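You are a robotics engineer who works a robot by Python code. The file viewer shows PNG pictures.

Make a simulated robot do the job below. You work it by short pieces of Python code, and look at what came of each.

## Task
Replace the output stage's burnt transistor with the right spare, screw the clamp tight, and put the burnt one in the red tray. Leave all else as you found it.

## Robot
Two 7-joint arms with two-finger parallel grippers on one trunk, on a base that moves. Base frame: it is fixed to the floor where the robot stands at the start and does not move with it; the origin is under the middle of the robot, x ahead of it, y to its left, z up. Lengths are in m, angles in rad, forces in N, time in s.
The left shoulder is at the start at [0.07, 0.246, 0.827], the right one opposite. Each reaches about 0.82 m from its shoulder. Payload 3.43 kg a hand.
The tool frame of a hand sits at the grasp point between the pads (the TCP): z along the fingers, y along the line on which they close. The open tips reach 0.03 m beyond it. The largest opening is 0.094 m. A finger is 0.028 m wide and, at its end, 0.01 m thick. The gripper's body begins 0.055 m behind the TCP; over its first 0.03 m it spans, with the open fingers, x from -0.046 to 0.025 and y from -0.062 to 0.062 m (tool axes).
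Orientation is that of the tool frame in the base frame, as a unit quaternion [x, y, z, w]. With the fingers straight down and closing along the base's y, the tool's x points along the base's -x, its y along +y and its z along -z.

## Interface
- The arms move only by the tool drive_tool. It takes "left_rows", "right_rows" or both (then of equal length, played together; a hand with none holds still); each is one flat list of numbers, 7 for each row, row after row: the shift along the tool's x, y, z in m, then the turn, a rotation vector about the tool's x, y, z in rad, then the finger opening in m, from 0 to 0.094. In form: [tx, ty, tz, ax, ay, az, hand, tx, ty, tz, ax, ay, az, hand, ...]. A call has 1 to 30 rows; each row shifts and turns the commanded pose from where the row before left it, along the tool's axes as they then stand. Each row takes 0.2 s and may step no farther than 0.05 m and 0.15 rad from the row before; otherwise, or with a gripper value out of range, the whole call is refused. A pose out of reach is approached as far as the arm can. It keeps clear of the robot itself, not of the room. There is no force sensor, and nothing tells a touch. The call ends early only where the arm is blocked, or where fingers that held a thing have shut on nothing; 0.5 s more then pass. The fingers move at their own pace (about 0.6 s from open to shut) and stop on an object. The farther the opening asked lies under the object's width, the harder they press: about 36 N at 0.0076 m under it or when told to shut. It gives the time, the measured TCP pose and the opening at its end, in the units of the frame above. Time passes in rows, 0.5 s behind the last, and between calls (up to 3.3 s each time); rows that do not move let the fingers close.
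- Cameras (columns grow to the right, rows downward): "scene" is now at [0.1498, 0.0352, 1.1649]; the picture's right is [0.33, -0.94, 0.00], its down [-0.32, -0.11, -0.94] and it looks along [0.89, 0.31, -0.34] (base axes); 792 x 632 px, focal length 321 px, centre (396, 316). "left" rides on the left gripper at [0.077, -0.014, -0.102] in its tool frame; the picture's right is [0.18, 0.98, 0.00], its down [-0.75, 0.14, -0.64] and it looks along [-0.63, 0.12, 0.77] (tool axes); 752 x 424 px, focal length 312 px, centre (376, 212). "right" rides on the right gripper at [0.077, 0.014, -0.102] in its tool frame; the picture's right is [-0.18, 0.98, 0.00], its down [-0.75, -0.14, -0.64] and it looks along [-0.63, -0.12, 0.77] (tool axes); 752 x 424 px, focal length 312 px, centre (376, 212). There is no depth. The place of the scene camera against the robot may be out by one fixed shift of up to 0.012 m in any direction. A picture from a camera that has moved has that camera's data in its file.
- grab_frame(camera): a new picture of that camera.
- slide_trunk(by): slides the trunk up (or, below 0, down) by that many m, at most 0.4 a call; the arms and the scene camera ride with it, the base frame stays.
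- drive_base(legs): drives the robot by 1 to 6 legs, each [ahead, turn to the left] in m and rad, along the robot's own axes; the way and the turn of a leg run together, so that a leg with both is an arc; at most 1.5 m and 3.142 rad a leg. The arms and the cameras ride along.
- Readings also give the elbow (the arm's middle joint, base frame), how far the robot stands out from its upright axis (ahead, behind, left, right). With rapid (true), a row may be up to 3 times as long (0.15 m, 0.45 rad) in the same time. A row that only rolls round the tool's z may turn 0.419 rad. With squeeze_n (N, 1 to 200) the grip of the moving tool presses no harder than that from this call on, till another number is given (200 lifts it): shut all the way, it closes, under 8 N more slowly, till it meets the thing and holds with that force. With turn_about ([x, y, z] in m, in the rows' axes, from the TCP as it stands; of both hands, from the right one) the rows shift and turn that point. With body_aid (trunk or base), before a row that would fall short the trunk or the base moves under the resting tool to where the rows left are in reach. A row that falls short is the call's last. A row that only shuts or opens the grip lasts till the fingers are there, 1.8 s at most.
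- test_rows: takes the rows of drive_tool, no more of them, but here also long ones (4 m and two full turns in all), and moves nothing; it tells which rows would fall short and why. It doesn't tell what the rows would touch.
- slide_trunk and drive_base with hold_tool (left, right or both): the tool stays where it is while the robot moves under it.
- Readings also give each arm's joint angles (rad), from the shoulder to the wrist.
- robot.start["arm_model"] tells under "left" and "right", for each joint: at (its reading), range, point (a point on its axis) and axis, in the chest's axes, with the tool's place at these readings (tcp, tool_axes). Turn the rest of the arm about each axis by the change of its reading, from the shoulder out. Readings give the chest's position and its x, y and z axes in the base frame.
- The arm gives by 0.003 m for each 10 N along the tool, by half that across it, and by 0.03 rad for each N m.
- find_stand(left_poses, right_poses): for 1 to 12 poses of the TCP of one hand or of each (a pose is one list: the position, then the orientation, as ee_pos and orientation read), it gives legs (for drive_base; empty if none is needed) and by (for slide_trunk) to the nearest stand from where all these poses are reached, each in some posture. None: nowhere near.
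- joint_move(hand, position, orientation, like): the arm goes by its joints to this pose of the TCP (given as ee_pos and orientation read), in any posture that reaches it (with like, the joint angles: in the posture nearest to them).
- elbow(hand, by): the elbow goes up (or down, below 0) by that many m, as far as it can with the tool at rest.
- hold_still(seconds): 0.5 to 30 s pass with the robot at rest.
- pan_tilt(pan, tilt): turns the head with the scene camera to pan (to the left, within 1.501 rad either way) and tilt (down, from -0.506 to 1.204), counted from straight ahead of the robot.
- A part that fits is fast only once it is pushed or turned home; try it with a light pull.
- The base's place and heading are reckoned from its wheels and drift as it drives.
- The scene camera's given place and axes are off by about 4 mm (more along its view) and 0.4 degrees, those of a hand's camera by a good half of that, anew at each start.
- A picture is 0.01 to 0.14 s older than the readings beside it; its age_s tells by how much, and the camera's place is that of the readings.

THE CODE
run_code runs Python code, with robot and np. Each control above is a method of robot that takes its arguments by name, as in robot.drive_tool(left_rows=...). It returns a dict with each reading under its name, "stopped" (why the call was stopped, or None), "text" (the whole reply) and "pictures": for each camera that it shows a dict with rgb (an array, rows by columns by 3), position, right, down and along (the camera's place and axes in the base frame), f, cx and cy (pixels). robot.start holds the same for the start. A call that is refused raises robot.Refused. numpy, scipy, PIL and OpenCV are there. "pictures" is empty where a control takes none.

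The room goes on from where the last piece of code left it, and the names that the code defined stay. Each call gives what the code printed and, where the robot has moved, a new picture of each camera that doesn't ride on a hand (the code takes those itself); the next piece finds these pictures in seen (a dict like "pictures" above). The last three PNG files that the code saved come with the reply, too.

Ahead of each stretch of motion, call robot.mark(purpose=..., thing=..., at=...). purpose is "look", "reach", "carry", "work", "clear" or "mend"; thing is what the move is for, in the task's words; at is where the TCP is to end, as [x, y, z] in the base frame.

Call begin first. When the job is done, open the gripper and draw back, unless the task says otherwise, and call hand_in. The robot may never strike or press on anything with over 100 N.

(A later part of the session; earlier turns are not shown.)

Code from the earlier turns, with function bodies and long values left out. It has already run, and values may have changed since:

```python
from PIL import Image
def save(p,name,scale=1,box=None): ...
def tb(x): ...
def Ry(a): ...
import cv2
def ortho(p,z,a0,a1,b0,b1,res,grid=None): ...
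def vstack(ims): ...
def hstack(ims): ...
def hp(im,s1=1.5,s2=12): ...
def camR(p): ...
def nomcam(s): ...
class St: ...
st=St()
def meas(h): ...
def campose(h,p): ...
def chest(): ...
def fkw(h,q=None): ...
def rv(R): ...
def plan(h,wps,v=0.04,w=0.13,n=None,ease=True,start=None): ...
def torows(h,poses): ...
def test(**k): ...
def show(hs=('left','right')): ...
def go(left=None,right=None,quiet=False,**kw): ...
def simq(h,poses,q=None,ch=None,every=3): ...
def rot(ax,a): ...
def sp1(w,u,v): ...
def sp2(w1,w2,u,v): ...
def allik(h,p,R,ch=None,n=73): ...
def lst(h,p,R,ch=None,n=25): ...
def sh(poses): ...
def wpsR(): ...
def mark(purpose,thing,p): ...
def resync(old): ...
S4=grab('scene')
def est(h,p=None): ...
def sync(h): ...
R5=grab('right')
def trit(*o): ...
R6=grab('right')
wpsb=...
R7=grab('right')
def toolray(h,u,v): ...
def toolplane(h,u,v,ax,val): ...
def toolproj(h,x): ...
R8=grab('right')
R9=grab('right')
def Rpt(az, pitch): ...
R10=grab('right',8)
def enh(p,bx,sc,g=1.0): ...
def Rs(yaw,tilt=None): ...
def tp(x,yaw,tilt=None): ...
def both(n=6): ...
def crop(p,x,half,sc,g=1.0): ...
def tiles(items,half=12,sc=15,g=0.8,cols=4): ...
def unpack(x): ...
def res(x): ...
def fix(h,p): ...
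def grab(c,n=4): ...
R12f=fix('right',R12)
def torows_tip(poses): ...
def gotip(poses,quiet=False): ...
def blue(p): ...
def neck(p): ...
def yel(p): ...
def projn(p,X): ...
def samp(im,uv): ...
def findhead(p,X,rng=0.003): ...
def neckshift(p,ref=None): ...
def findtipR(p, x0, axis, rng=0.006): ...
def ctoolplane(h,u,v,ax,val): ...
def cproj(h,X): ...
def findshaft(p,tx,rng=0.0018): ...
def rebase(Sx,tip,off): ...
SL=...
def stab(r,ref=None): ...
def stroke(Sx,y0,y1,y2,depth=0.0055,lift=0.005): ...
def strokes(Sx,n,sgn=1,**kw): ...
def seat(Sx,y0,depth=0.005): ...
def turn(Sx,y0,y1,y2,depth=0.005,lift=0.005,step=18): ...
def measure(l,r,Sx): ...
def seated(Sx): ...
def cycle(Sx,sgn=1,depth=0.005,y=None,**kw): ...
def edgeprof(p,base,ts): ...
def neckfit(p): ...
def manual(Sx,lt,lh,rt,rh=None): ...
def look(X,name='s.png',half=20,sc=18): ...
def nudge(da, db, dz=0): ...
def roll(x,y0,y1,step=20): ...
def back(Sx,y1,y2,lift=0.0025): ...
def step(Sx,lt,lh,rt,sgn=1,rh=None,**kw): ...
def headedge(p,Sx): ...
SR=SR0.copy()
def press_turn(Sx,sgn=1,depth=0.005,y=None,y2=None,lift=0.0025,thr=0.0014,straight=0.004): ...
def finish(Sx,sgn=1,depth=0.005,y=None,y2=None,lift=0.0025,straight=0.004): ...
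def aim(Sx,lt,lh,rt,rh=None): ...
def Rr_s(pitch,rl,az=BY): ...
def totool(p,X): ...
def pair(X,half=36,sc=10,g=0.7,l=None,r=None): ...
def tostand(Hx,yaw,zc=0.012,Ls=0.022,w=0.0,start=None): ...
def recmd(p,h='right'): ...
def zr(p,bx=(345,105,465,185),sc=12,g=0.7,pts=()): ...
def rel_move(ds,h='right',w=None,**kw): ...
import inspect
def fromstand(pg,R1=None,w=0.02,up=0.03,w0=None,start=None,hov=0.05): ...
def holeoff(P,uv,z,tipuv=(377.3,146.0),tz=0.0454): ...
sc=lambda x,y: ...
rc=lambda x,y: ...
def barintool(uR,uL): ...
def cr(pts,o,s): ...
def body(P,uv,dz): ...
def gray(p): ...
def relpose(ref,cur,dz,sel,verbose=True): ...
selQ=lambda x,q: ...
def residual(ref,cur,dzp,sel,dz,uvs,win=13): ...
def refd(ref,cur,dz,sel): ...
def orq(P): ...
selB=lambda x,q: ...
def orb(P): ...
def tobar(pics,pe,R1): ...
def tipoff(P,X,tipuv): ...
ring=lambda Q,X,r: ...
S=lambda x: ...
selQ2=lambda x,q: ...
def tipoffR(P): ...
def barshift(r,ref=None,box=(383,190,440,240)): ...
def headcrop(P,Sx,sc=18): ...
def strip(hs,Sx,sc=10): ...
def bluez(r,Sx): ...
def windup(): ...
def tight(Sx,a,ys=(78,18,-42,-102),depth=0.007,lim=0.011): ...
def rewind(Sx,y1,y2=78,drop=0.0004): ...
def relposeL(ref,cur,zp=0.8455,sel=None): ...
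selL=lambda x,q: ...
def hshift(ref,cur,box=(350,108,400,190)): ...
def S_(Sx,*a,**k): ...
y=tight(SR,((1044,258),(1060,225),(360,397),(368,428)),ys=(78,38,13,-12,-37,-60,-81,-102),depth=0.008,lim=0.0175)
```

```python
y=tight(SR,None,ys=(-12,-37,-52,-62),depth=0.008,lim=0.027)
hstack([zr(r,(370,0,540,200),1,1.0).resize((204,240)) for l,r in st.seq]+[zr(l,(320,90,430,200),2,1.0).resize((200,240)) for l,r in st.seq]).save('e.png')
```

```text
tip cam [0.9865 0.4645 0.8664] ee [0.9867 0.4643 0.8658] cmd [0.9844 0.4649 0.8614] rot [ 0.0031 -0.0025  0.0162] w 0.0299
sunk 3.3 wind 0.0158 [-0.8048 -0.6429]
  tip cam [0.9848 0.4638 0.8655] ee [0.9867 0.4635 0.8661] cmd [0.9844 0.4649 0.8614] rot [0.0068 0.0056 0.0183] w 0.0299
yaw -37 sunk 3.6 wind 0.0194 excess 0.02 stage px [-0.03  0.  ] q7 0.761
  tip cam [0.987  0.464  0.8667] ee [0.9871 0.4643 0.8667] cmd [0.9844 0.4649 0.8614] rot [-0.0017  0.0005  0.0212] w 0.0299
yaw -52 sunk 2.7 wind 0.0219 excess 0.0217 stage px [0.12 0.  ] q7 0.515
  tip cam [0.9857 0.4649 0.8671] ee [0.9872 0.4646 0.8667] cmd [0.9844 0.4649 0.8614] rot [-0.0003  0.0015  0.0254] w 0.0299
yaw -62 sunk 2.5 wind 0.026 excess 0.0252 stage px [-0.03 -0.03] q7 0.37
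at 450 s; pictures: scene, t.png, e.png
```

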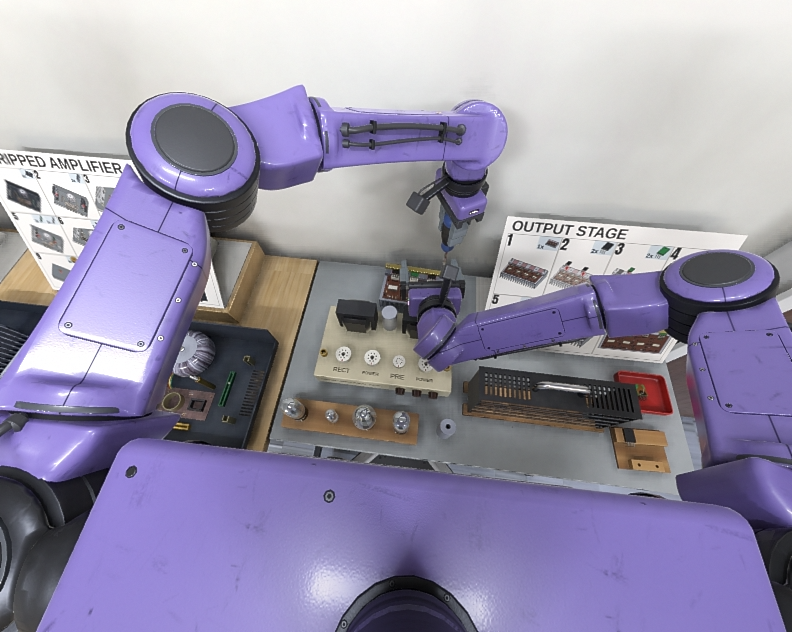

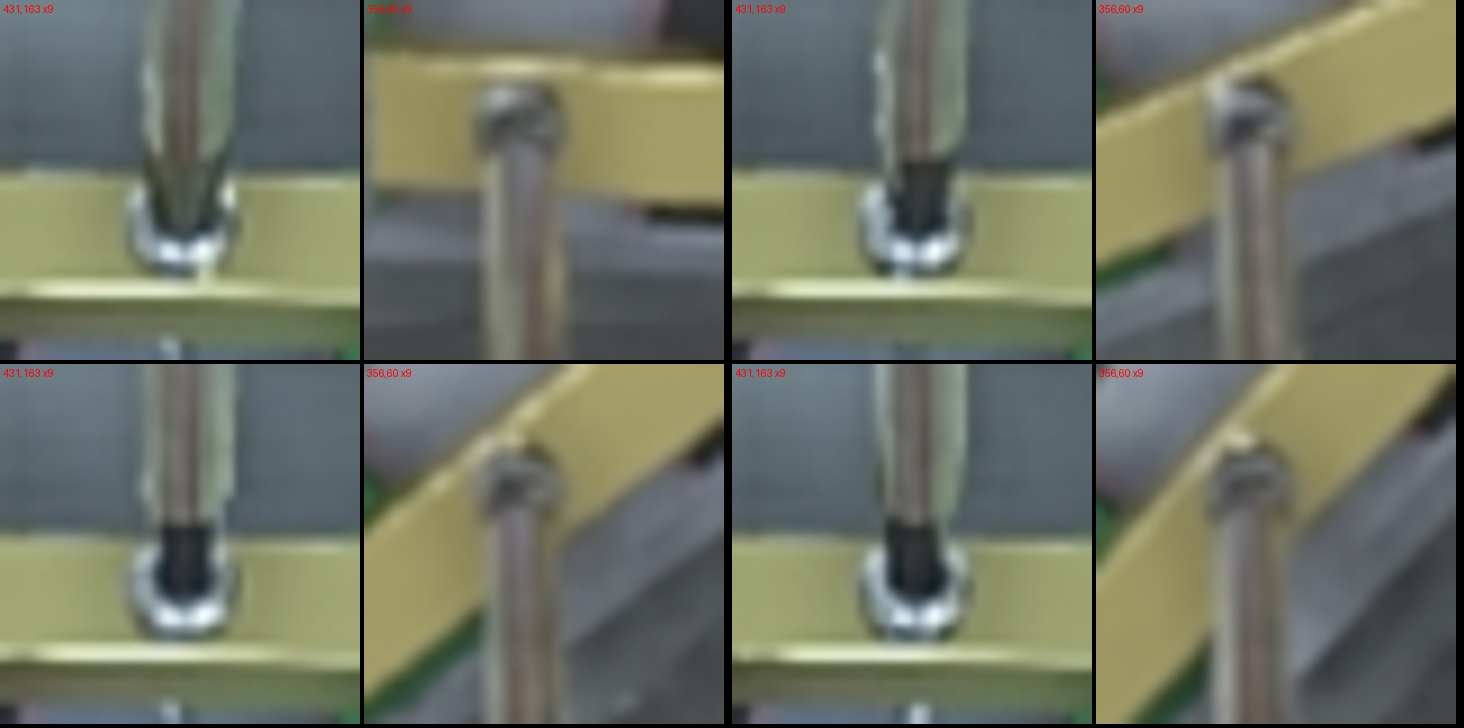

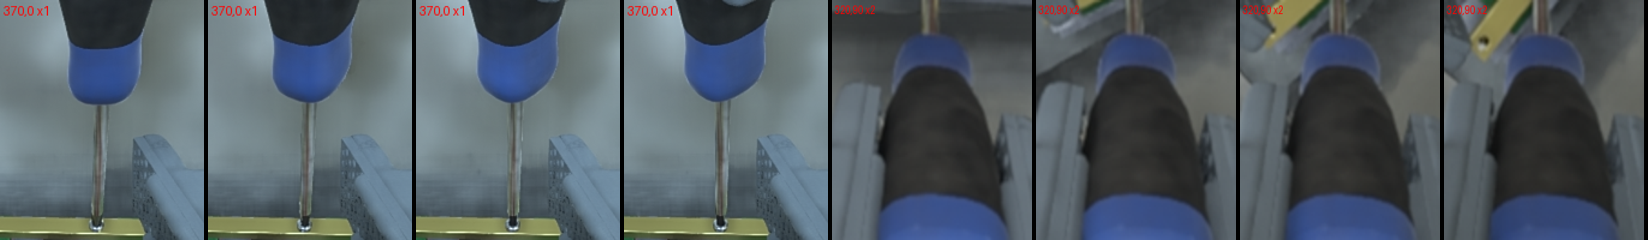

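```python
y=tight(SR,None,ys=(-62,-72),depth=0.008,lim=0.027)
for n in ('pick_sd','wpsb','base_before','hand_rel','H','Rh','RLh'):
    print(n,globals().get(n))
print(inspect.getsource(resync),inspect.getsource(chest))
print({k:v for k,v in st.r.items() if k not in('pictures','text')})
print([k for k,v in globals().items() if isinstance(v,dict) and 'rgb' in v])
```

```text
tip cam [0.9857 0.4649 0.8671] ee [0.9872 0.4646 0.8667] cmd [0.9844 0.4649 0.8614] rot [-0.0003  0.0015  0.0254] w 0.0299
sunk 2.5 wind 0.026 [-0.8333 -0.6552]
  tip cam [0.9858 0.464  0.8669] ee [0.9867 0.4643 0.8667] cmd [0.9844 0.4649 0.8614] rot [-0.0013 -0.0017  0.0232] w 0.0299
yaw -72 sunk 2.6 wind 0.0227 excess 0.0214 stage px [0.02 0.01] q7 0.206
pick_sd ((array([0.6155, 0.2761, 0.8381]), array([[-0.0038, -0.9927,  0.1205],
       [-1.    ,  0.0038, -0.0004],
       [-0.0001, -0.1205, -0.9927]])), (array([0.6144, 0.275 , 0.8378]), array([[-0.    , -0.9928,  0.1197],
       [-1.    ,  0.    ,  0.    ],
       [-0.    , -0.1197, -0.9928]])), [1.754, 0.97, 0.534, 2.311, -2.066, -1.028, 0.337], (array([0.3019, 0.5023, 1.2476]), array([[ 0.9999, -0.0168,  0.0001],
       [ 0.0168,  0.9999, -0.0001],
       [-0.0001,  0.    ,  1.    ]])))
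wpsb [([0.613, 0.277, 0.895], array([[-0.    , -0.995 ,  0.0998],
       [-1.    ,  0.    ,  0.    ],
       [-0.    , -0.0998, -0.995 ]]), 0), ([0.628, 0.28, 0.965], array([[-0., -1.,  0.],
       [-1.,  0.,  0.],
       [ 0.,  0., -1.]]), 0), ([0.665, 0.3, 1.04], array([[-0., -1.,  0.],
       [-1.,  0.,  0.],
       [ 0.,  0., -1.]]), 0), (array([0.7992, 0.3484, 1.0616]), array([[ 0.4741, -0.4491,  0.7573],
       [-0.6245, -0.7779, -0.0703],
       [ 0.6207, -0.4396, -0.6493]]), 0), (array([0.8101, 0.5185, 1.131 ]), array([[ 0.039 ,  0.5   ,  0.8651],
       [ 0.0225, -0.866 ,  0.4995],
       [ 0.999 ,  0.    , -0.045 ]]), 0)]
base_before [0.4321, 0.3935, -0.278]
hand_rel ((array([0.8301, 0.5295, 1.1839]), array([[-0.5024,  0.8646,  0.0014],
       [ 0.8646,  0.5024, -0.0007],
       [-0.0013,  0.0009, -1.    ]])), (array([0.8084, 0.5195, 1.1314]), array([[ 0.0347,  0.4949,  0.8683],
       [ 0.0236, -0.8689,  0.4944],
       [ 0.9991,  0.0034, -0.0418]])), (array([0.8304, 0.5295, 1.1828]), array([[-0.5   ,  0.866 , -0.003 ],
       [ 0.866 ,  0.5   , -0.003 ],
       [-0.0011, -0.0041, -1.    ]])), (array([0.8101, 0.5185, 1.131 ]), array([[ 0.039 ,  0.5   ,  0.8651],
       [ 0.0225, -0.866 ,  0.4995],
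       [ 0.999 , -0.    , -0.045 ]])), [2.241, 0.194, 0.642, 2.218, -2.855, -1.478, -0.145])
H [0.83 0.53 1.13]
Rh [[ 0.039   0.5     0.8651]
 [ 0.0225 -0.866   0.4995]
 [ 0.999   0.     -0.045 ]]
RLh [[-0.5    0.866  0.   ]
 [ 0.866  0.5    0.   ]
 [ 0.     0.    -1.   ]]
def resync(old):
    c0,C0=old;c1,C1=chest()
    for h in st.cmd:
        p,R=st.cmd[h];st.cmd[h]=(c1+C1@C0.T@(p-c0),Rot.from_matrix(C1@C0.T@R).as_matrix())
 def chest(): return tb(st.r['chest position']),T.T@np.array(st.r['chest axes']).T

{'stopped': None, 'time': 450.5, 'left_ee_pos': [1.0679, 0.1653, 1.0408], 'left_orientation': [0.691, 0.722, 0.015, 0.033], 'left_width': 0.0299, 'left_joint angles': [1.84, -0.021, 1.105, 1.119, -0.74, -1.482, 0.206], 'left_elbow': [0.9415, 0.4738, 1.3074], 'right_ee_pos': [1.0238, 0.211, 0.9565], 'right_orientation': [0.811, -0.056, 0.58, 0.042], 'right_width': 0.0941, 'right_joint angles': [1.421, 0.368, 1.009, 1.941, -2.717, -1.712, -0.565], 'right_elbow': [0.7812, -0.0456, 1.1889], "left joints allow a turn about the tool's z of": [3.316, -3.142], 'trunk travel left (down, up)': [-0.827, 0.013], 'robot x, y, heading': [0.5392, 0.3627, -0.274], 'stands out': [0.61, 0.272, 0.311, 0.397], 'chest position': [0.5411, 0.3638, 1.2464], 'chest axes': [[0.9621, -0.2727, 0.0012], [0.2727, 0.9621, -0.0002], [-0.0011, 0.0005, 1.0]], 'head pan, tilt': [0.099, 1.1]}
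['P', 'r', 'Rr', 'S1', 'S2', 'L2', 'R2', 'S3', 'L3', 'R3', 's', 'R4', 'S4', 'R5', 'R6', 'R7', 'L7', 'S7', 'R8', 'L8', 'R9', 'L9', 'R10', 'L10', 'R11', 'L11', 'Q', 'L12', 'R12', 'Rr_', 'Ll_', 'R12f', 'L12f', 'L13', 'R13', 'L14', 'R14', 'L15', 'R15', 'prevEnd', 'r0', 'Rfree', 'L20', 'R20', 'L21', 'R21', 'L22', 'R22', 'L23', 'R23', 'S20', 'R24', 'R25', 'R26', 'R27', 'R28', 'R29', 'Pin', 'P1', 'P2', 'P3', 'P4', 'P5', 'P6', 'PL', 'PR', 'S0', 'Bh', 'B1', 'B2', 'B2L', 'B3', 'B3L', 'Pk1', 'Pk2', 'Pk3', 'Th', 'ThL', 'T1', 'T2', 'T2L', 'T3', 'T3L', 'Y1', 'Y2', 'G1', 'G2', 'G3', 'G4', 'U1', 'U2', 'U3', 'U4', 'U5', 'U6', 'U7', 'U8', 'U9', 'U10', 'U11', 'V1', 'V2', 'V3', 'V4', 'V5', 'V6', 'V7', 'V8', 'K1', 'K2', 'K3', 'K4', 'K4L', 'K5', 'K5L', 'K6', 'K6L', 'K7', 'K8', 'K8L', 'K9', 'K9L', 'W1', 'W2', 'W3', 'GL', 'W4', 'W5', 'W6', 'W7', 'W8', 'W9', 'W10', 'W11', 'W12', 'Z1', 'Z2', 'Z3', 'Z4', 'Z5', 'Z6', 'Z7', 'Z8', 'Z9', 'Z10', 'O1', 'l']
at 451 s; pictures: scene, t.png
```

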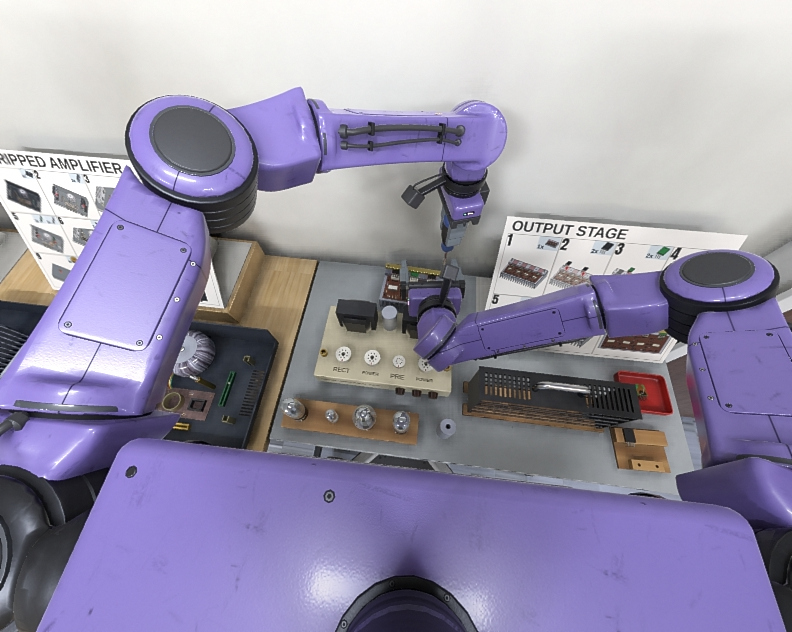

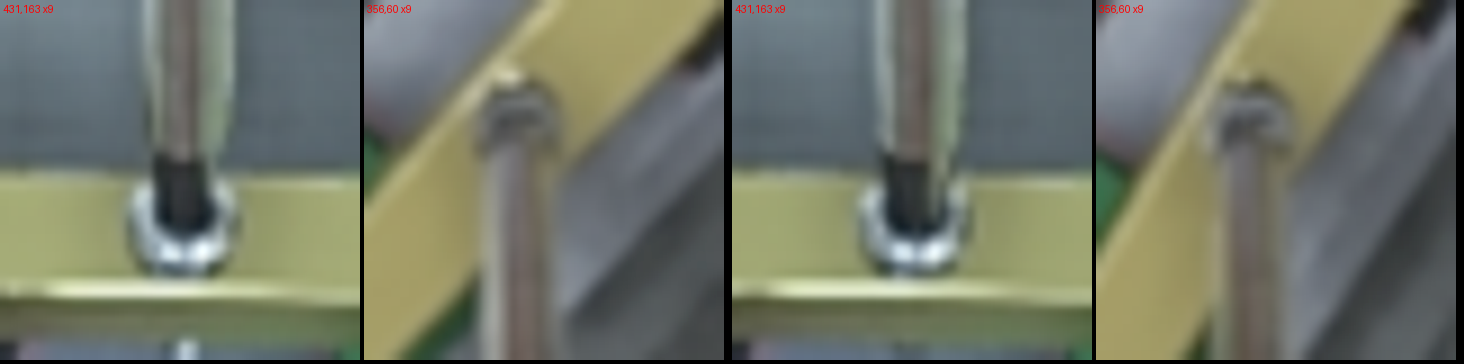

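```python
import inspect
X=SR+[0,0,-0.008]
mark('clear','screwdriver out of the clamp screw',tp(SR+[0,0,0.014],-67)[0])
gotip([tp(X+[0,0,0.002],-67),tp(SR,-67),tp(SR+[0,0,0.014],-67)])
L,R=both()
save(R,'R.png',2);save(L,'L.png',2)
hstack([headcrop(R12f,SL),headcrop(R,SL),headcrop(R12f,SR),headcrop(R,SR)]).save('h.png')
```

```text
t 451.8
left p [0.976  0.4667 1.0563] err mm [ 3.3116  0.1959 -1.2105] rot [-0.0053  0.0018 -0.0026] w 0.0299 q [1.88, -0.021, 1.098, 1.122, -0.691, -1.499, 0.265] elb [0.7588 0.7242 1.3206]
at 452 s; pictures: scene, R.png, L.png
```

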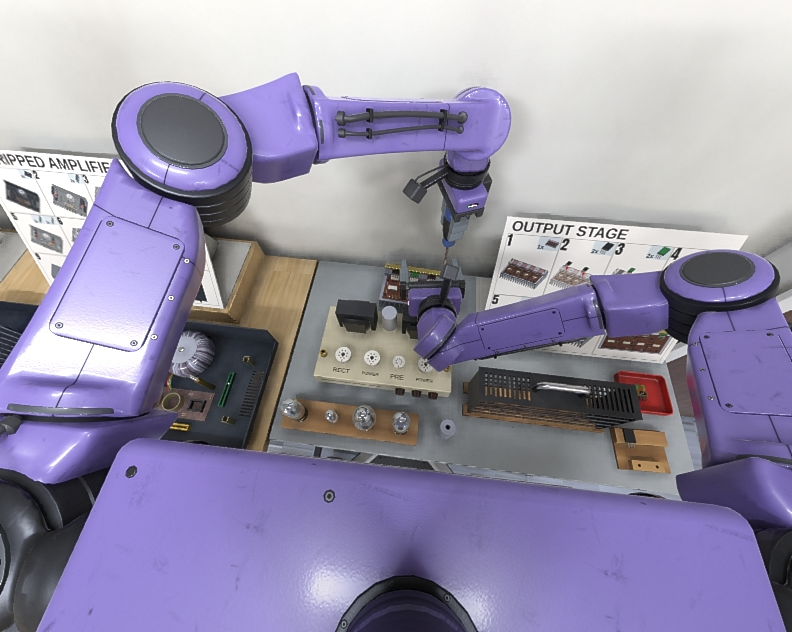

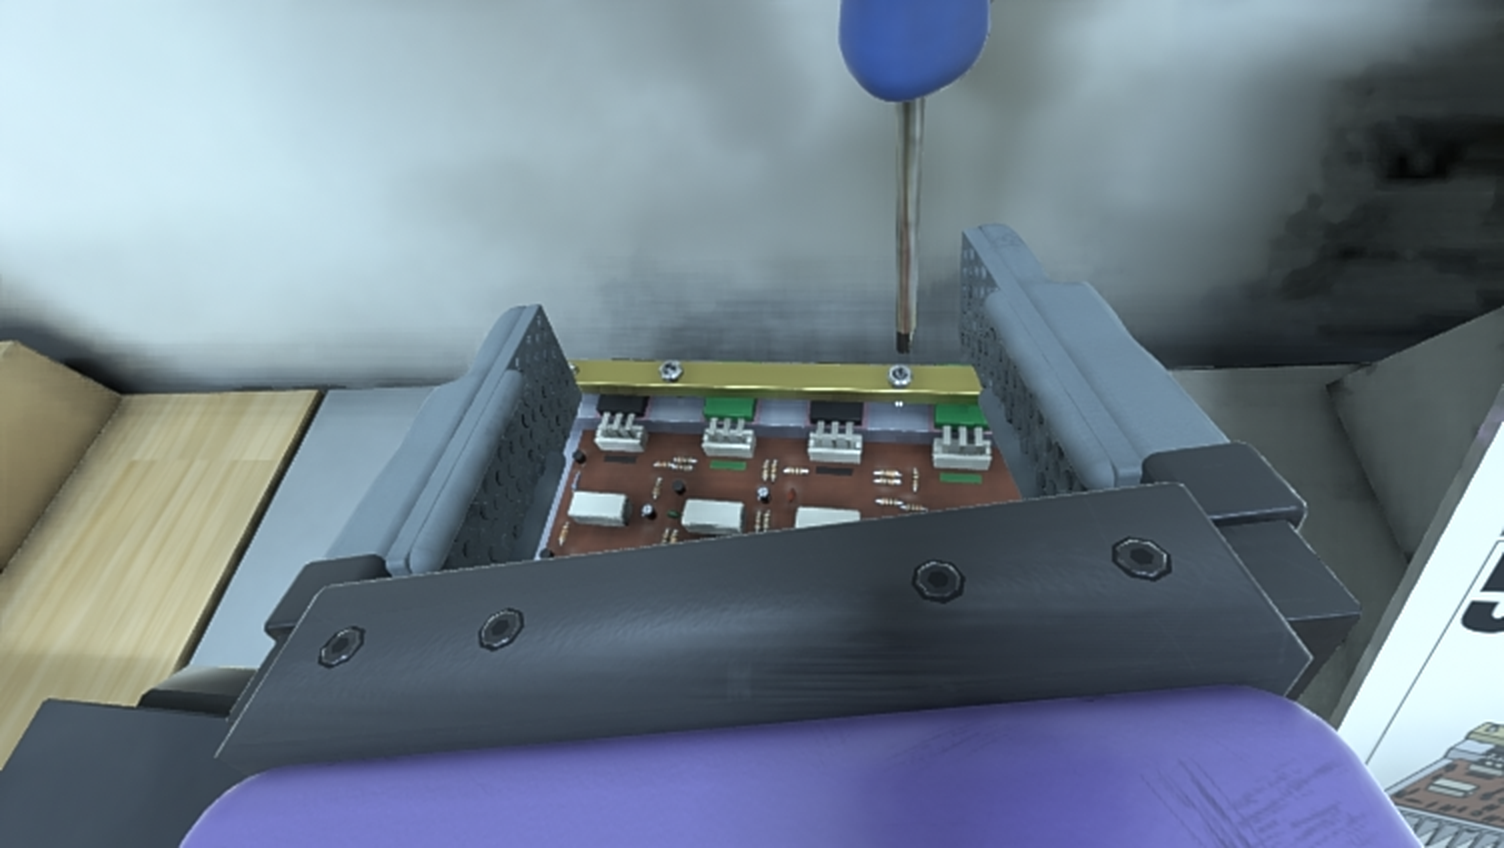

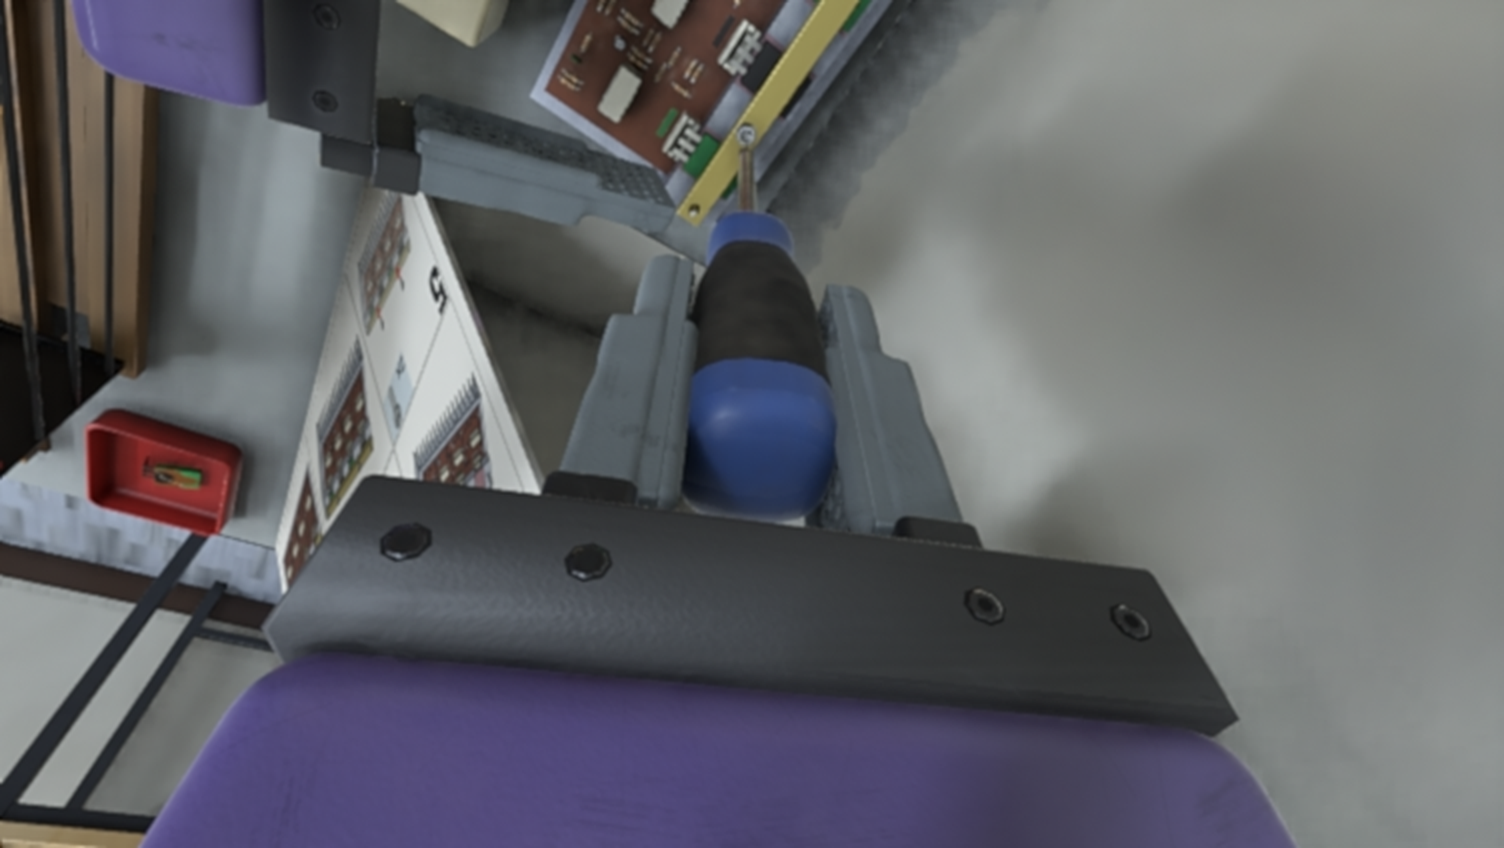

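```python
im=hstack([headcrop(R12f,SL,14),headcrop(R,SL,14),headcrop(R12f,SR,14),headcrop(R,SR,14)]);print(im.size);im.save('h2.png')
vstack([zr(R12f,(270,165,510,245),6,0.9),zr(stab(R),(270,165,510,245),6,0.9)]).save('h3.png')
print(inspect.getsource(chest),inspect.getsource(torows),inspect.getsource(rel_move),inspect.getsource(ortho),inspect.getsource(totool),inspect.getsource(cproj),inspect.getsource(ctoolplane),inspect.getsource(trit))
print(st.r['text'])
```

```text
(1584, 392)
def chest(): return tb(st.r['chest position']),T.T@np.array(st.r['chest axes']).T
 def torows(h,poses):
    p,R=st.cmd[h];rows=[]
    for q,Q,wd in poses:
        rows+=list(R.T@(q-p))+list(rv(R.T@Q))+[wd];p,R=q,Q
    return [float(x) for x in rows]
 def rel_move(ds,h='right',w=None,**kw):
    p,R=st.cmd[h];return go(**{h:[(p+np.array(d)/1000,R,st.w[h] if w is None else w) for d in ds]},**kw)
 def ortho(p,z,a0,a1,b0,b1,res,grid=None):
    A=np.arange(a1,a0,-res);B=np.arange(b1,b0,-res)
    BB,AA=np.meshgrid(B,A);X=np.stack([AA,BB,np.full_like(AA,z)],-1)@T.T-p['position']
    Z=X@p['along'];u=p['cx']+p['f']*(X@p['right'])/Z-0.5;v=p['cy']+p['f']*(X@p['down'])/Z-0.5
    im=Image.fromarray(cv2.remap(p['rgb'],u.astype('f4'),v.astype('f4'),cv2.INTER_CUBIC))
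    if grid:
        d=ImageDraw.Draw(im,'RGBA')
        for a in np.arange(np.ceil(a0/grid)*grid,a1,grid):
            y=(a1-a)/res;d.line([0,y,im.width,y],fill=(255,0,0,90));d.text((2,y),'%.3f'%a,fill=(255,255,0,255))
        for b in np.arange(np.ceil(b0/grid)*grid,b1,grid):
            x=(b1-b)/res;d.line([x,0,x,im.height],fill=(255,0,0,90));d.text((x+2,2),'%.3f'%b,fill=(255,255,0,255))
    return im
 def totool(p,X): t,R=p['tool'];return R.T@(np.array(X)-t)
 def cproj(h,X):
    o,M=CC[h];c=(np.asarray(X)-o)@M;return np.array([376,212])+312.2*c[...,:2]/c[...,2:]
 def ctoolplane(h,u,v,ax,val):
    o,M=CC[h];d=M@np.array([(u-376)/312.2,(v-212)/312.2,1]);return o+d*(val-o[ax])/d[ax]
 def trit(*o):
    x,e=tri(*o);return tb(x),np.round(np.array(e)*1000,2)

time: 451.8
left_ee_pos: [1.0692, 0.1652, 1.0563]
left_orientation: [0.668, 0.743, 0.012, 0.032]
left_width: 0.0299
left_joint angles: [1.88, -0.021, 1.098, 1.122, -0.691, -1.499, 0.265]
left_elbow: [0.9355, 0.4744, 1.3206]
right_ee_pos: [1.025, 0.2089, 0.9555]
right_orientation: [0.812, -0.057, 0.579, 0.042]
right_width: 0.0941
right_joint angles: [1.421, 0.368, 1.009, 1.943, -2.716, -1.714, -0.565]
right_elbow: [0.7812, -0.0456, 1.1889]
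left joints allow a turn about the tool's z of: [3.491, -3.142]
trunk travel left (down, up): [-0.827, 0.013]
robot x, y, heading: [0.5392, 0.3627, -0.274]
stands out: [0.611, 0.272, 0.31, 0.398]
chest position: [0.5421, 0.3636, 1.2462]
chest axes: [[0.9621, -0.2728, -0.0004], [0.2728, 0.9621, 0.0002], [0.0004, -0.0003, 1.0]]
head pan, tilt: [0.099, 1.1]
at 452 s; pictures: h2.png, h3.png
```

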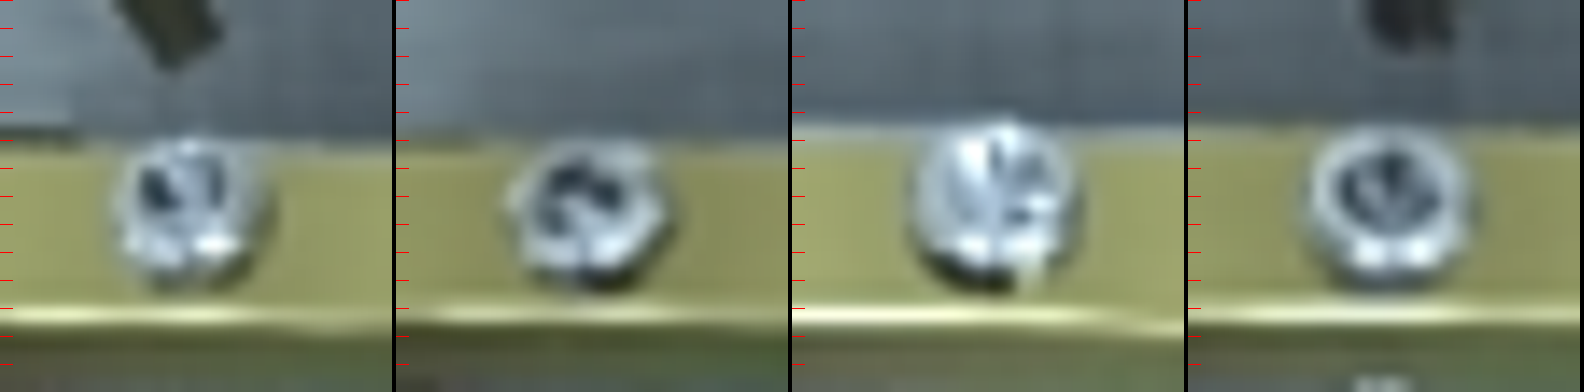

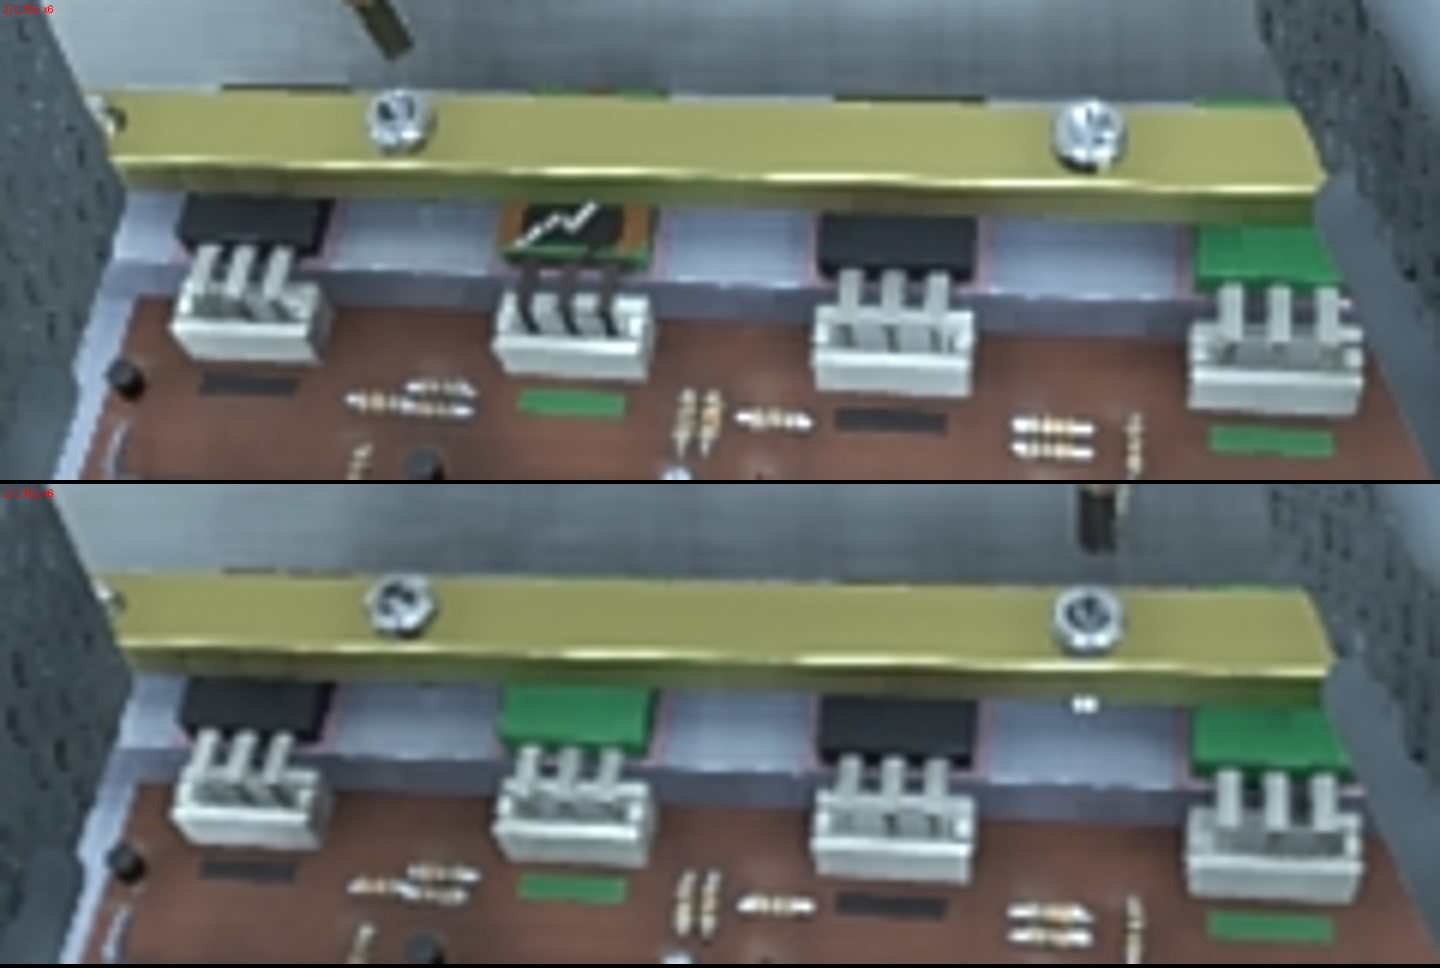

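```python
print(tb(R12f['position']),tb(R['position']))
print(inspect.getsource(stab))
R=grab('right',16)
def shift(A,B,box,up=8):
    x0,y0,x1,y1=box;m=8
    a=cv2.resize(cv2.cvtColor(A['rgb'],cv2.COLOR_RGB2GRAY)[y0-m:y1+m,x0-m:x1+m].astype('f4'),None,fx=up,fy=up,interpolation=cv2.INTER_CUBIC)[m*up:-m*up,m*up:-m*up]
    b=cv2.resize(cv2.cvtColor(B['rgb'],cv2.COLOR_RGB2GRAY)[y0-m:y1+m,x0-m:x1+m].astype('f4'),None,fx=up,fy=up,interpolation=cv2.INTER_CUBIC)
    r=cv2.matchTemplate(b,a,cv2.TM_CCOEFF_NORMED);_,mx,_,l=cv2.minMaxLoc(r);return (l[0]/up-m,l[1]/up-m,round(mx,2))
Rs_=stab(R)
for n,bx in dict(sock1=(298,212,326,227),sock3=(404,215,434,232),sock4=(467,219,498,236),t1=(299,200,326,210),t3=(404,204,434,214),t4=(468,205,490,216),res=(436,232,454,244),headL=(330,179,343,192),headR=(444,181,458,194),barL=(320,178,355,198),barR=(435,179,468,200),dowel=(286,180,294,190)).items(): print(n,shift(R12f,Rs_,bx),shift(R12f,R,bx))
L=grab('left',16)
zr(L,(320,30,420,125),10,0.8).save('l1.png')
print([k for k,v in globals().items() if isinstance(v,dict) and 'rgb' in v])
```

```text
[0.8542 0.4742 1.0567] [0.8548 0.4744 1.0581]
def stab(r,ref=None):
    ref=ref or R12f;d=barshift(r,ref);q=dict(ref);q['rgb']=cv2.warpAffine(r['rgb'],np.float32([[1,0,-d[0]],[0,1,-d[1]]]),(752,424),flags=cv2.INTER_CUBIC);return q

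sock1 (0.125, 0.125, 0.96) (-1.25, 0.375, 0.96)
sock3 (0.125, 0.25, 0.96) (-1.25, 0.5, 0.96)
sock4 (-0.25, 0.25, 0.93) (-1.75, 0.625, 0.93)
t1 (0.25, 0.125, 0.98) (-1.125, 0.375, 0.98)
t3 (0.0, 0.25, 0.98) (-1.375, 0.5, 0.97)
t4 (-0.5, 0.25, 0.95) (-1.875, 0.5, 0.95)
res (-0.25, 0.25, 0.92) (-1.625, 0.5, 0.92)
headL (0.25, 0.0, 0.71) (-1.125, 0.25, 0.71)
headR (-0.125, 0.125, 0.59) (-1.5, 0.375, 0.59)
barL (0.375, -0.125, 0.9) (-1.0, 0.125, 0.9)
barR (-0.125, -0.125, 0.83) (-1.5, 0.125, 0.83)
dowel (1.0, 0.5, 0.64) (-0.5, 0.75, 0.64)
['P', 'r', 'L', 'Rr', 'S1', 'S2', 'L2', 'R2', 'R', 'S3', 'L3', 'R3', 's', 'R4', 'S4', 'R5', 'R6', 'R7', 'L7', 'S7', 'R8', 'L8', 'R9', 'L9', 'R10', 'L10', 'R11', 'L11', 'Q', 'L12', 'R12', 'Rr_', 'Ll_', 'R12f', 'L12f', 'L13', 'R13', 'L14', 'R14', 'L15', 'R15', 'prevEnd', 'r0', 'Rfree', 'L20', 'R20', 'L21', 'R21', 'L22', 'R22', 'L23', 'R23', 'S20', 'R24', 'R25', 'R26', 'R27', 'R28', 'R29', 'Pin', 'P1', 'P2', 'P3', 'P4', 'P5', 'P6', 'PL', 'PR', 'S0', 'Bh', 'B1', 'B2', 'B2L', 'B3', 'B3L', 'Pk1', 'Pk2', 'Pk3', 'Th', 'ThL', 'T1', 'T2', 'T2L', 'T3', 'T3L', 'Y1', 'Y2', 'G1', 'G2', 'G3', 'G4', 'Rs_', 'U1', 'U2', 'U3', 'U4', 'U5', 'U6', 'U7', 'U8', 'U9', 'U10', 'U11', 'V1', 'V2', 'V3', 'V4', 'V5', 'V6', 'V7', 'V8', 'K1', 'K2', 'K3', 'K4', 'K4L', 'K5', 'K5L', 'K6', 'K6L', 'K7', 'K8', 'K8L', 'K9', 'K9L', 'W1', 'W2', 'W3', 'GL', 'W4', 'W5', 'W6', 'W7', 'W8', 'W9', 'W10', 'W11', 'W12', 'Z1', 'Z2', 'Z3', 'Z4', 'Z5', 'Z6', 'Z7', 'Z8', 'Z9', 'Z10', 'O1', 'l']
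at 452 s; pictures: l1.png
```

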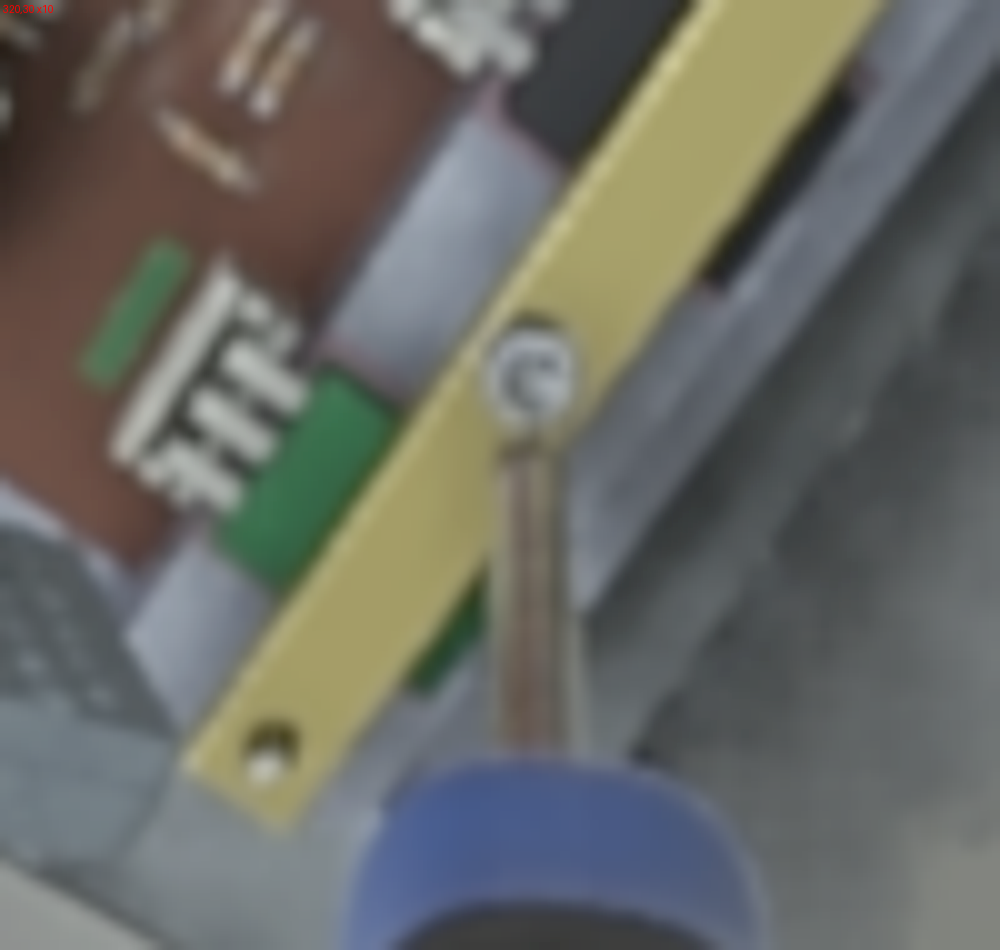

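```python
for k in ['R4','R5','R6','R7','R8','R9','R10','R11']:
    P=globals()[k];print(k,tb(P['position']))
def im(P): return Image.fromarray(P['rgb'])
vstack([hstack([im(R5),im(R6)]),hstack([im(R7),im(R8)]),hstack([im(R9),im(R10)])]).save('old.png')
save(S4,'S4.png',1.5)
for Hx,az in [((0.945,0.505,1.09),25),((0.941,0.53,1.13),30),((0.95,0.49,1.08),20),((0.95,0.48,1.08),15)]:
    print(Hx,az)
    Hx=np.array(Hx);Rg=Rpt(np.radians(az),0.045);pg=Hx-0.023*Rg[:,2]
    pr=plan('right',[(pg-0.05*Rg[:,2],Rg,0.07),(pg,Rg,0.07)])
    q=simq('right',pr,every=20)
    c,C=chest();d=-0.111*C[:,0]
    pb=plan('right',[(x[0],x[1],0) for x in wpsb[-2::-1]],start=(pg+d,Rg))
    simq('right',pb,q=q,ch=(c+d,C),every=3)
```

```text
R4 [0.6118 0.2046 1.0657]
R5 [0.5881 0.2017 0.9715]
R6 [0.5882 0.1998 0.9378]
R7 [0.7305 0.4583 1.2132]
R8 [0.7297 0.4589 1.212 ]
R9 [0.7295 0.4579 1.2124]
R10 [0.731  0.4688 1.0912]
R11 [0.8418 0.471  1.0921]
(0.945, 0.505, 1.09) 25
0 [0.9059 0.4895 0.9865] [ 1.47  0.44  1.01  2.07 -2.74 -1.75 -0.57] 0.0 [0.76 0.16 1.2 ]
5 [0.9242 0.4953 1.091 ] [ 2.08  0.26  0.63  2.19 -2.86 -1.61 -0.16] 0.0 [0.75 0.21 1.36]
0 [0.8131 0.4826 1.0892] [ 2.08  0.29  0.64  2.21 -2.83 -1.61 -0.15] 0.0 [0.64 0.2  1.36]
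3 [0.8107 0.4217 1.0783] [ 2.11  0.46  0.67  2.31 -2.59 -1.55 -0.09] 0.0 [0.62 0.15 1.36]
6 [0.8051 0.3733 1.0684] [ 2.18  0.61  0.69  2.35 -2.31 -1.43 -0.09] 0.0 [0.6  0.11 1.37]
9 [0.7961 0.3432 1.0599] [ 2.24  0.69  0.73  2.32 -1.95 -1.33 -0.13] 0.0 [0.58 0.09 1.38]
12 [0.7625 0.3271 1.0551] [ 2.3   0.75  0.75  2.31 -1.55 -1.33 -0.11] 0.0 [0.56 0.08 1.38]
15 [0.7101 0.3145 1.0498] [ 2.36  0.85  0.73  2.34 -1.21 -1.35 -0.06] 0.0 [0.54 0.06 1.38]
18 [0.6572 0.296  1.0329] [ 2.4   1.02  0.64  2.4  -1.04 -1.37 -0.01] 0.0 [0.51 0.02 1.35]
21 [0.6159 0.2773 0.9152] [ 2.07  1.08  0.49  2.46 -1.72 -1.16  0.18] 0.0 [0.52 0.01 1.29]
22 [0.613 0.277 0.895] [ 1.98  1.06  0.49  2.45 -1.85 -1.13  0.24] 0.0 [0.53 0.01 1.28]
(0.941, 0.53, 1.13) 30
0 [0.9083 0.4965 0.9881] [ 1.47  0.42  1.02  2.06 -2.72 -1.74 -0.58] 0.0 [0.76 0.17 1.2 ]
6 [0.9211 0.5185 1.131 ] [ 2.26  0.18  0.62  2.22 -2.86 -1.47 -0.11] 0.0 [0.73 0.23 1.41]
0 [0.8101 0.5047 1.1262] [ 2.26  0.21  0.62  2.24 -2.83 -1.48 -0.1 ] 0.0 [0.61 0.22 1.41]
3 [0.8085 0.4377 1.0988] [ 2.25  0.36  0.61  2.33 -2.61 -1.47 -0.02] 0.0 [0.61 0.18 1.4 ]
6 [0.8047 0.3834 1.0765] [ 2.29  0.48  0.6   2.36 -2.37 -1.37  0.  ] 0.0 [0.59 0.14 1.4 ]
9 [0.7991 0.3482 1.0616] [ 2.35  0.56  0.61  2.33 -2.05 -1.23 -0.05] 0.0 [0.58 0.12 1.41]
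12 [0.7742 0.3302 1.055 ] [ 2.4   0.61  0.63  2.3  -1.65 -1.17 -0.11] 0.0 [0.56 0.11 1.41]
15 [0.7256 0.3179 1.051 ] [ 2.46  0.71  0.62  2.33 -1.28 -1.19 -0.12] 0.0 [0.54 0.09 1.41]
18 [0.6723 0.303  1.0422] [ 2.51  0.85  0.55  2.37 -1.   -1.22 -0.1 ] 0.0 [0.52 0.05 1.39]
21 [0.6244 0.2791 0.9527] [ 2.33  0.95  0.37  2.47 -1.45 -1.07  0.05] 0.0 [0.53 0.03 1.35]
23 [0.613 0.277 0.895] [ 2.08  0.95  0.38  2.45 -1.87 -1.02  0.28] 0.0 [0.55 0.03 1.31]
(0.95, 0.49, 1.08) 20
0 [0.9066 0.4868 0.9845] [ 1.47  0.44  1.01  2.07 -2.74 -1.76 -0.56] 0.0 [0.76 0.16 1.2 ]
5 [0.9284 0.4821 1.081 ] [ 1.93  0.38  0.73  2.18 -2.86 -1.67 -0.31] 0.0 [0.76 0.17 1.32]
0 [0.8173 0.4702 1.0799] [ 1.93  0.41  0.74  2.2  -2.83 -1.67 -0.3 ] 0.0 [0.64 0.16 1.32]
3 [0.8139 0.4139 1.0732] [ 1.95  0.6   0.81  2.3  -2.58 -1.62 -0.24] 0.0 [0.62 0.12 1.32]
6 [0.8062 0.3692 1.0663] [ 2.    0.74  0.86  2.34 -2.28 -1.54 -0.21] 0.0 [0.6  0.08 1.32]
9 [0.7939 0.3417 1.0597] [ 2.05  0.82  0.92  2.32 -1.92 -1.49 -0.19] 0.0 [0.58 0.06 1.33]
12 [0.7585 0.3264 1.0554] [ 2.11  0.87  0.95  2.31 -1.54 -1.51 -0.1 ] 0.0 [0.57 0.05 1.34]
15 [0.7074 0.3139 1.0497] [ 2.16  0.96  0.93  2.34 -1.22 -1.53  0.  ] 0.0 [0.54 0.04 1.33]
18 [0.656  0.2953 1.0312] [ 2.17  1.14  0.87  2.41 -1.06 -1.54  0.07] 0.0 [0.51 0.01 1.31]
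21 [0.6158 0.2773 0.9149] [ 1.87  1.2   0.69  2.46 -1.71 -1.3   0.16] 0.0 [ 0.5  -0.    1.26]
22 [0.613 0.277 0.895] [ 1.81  1.18  0.67  2.45 -1.84 -1.25  0.2 ] 0.0 [ 0.51 -0.    1.25]
(0.95, 0.48, 1.08) 15
0 [0.906  0.4868 0.9845] [ 1.46  0.44  1.02  2.07 -2.72 -1.78 -0.56] 0.0 [0.76 0.16 1.2 ]
5 [0.9278 0.4741 1.081 ] [ 1.75  0.5   0.9   2.18 -2.86 -1.73 -0.47] 0.0 [0.75 0.14 1.27]
0 [0.8167 0.4626 1.0799] [ 1.74  0.53  0.92  2.2  -2.82 -1.73 -0.46] 0.0 [0.64 0.13 1.27]
3 [0.8132 0.4085 1.0728] [ 1.74  0.71  1.01  2.29 -2.57 -1.71 -0.38] 0.0 [0.62 0.09 1.27]
6 [0.8053 0.366  1.0658] [ 1.77  0.85  1.1   2.34 -2.26 -1.65 -0.33] 0.0 [0.59 0.06 1.27]
9 [0.7922 0.3403 1.0593] [ 1.81  0.92  1.17  2.32 -1.9  -1.64 -0.25] 0.0 [0.58 0.05 1.28]
12 [0.7559 0.3257 1.0551] [ 1.86  0.96  1.2   2.31 -1.52 -1.7  -0.09] 0.0 [0.57 0.04 1.29]
15 [0.7053 0.3134 1.0493] [ 1.91  1.05  1.19  2.35 -1.21 -1.71  0.06] 0.0 [0.54 0.02 1.29]
18 [0.6549 0.2946 1.0294] [ 1.89  1.21  1.15  2.41 -1.08 -1.68  0.14] 0.0 [ 0.51 -0.    1.28]
21 [0.6157 0.2773 0.9145] [ 1.61  1.28  0.96  2.46 -1.7  -1.41  0.14] 0.0 [ 0.49 -0.01  1.23]
22 [0.613 0.277 0.895] [ 1.55  1.26  0.93  2.45 -1.83 -1.36  0.17] 0.0 [ 0.49 -0.01  1.23]
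at 452 s; pictures: old.png, S4.png
```

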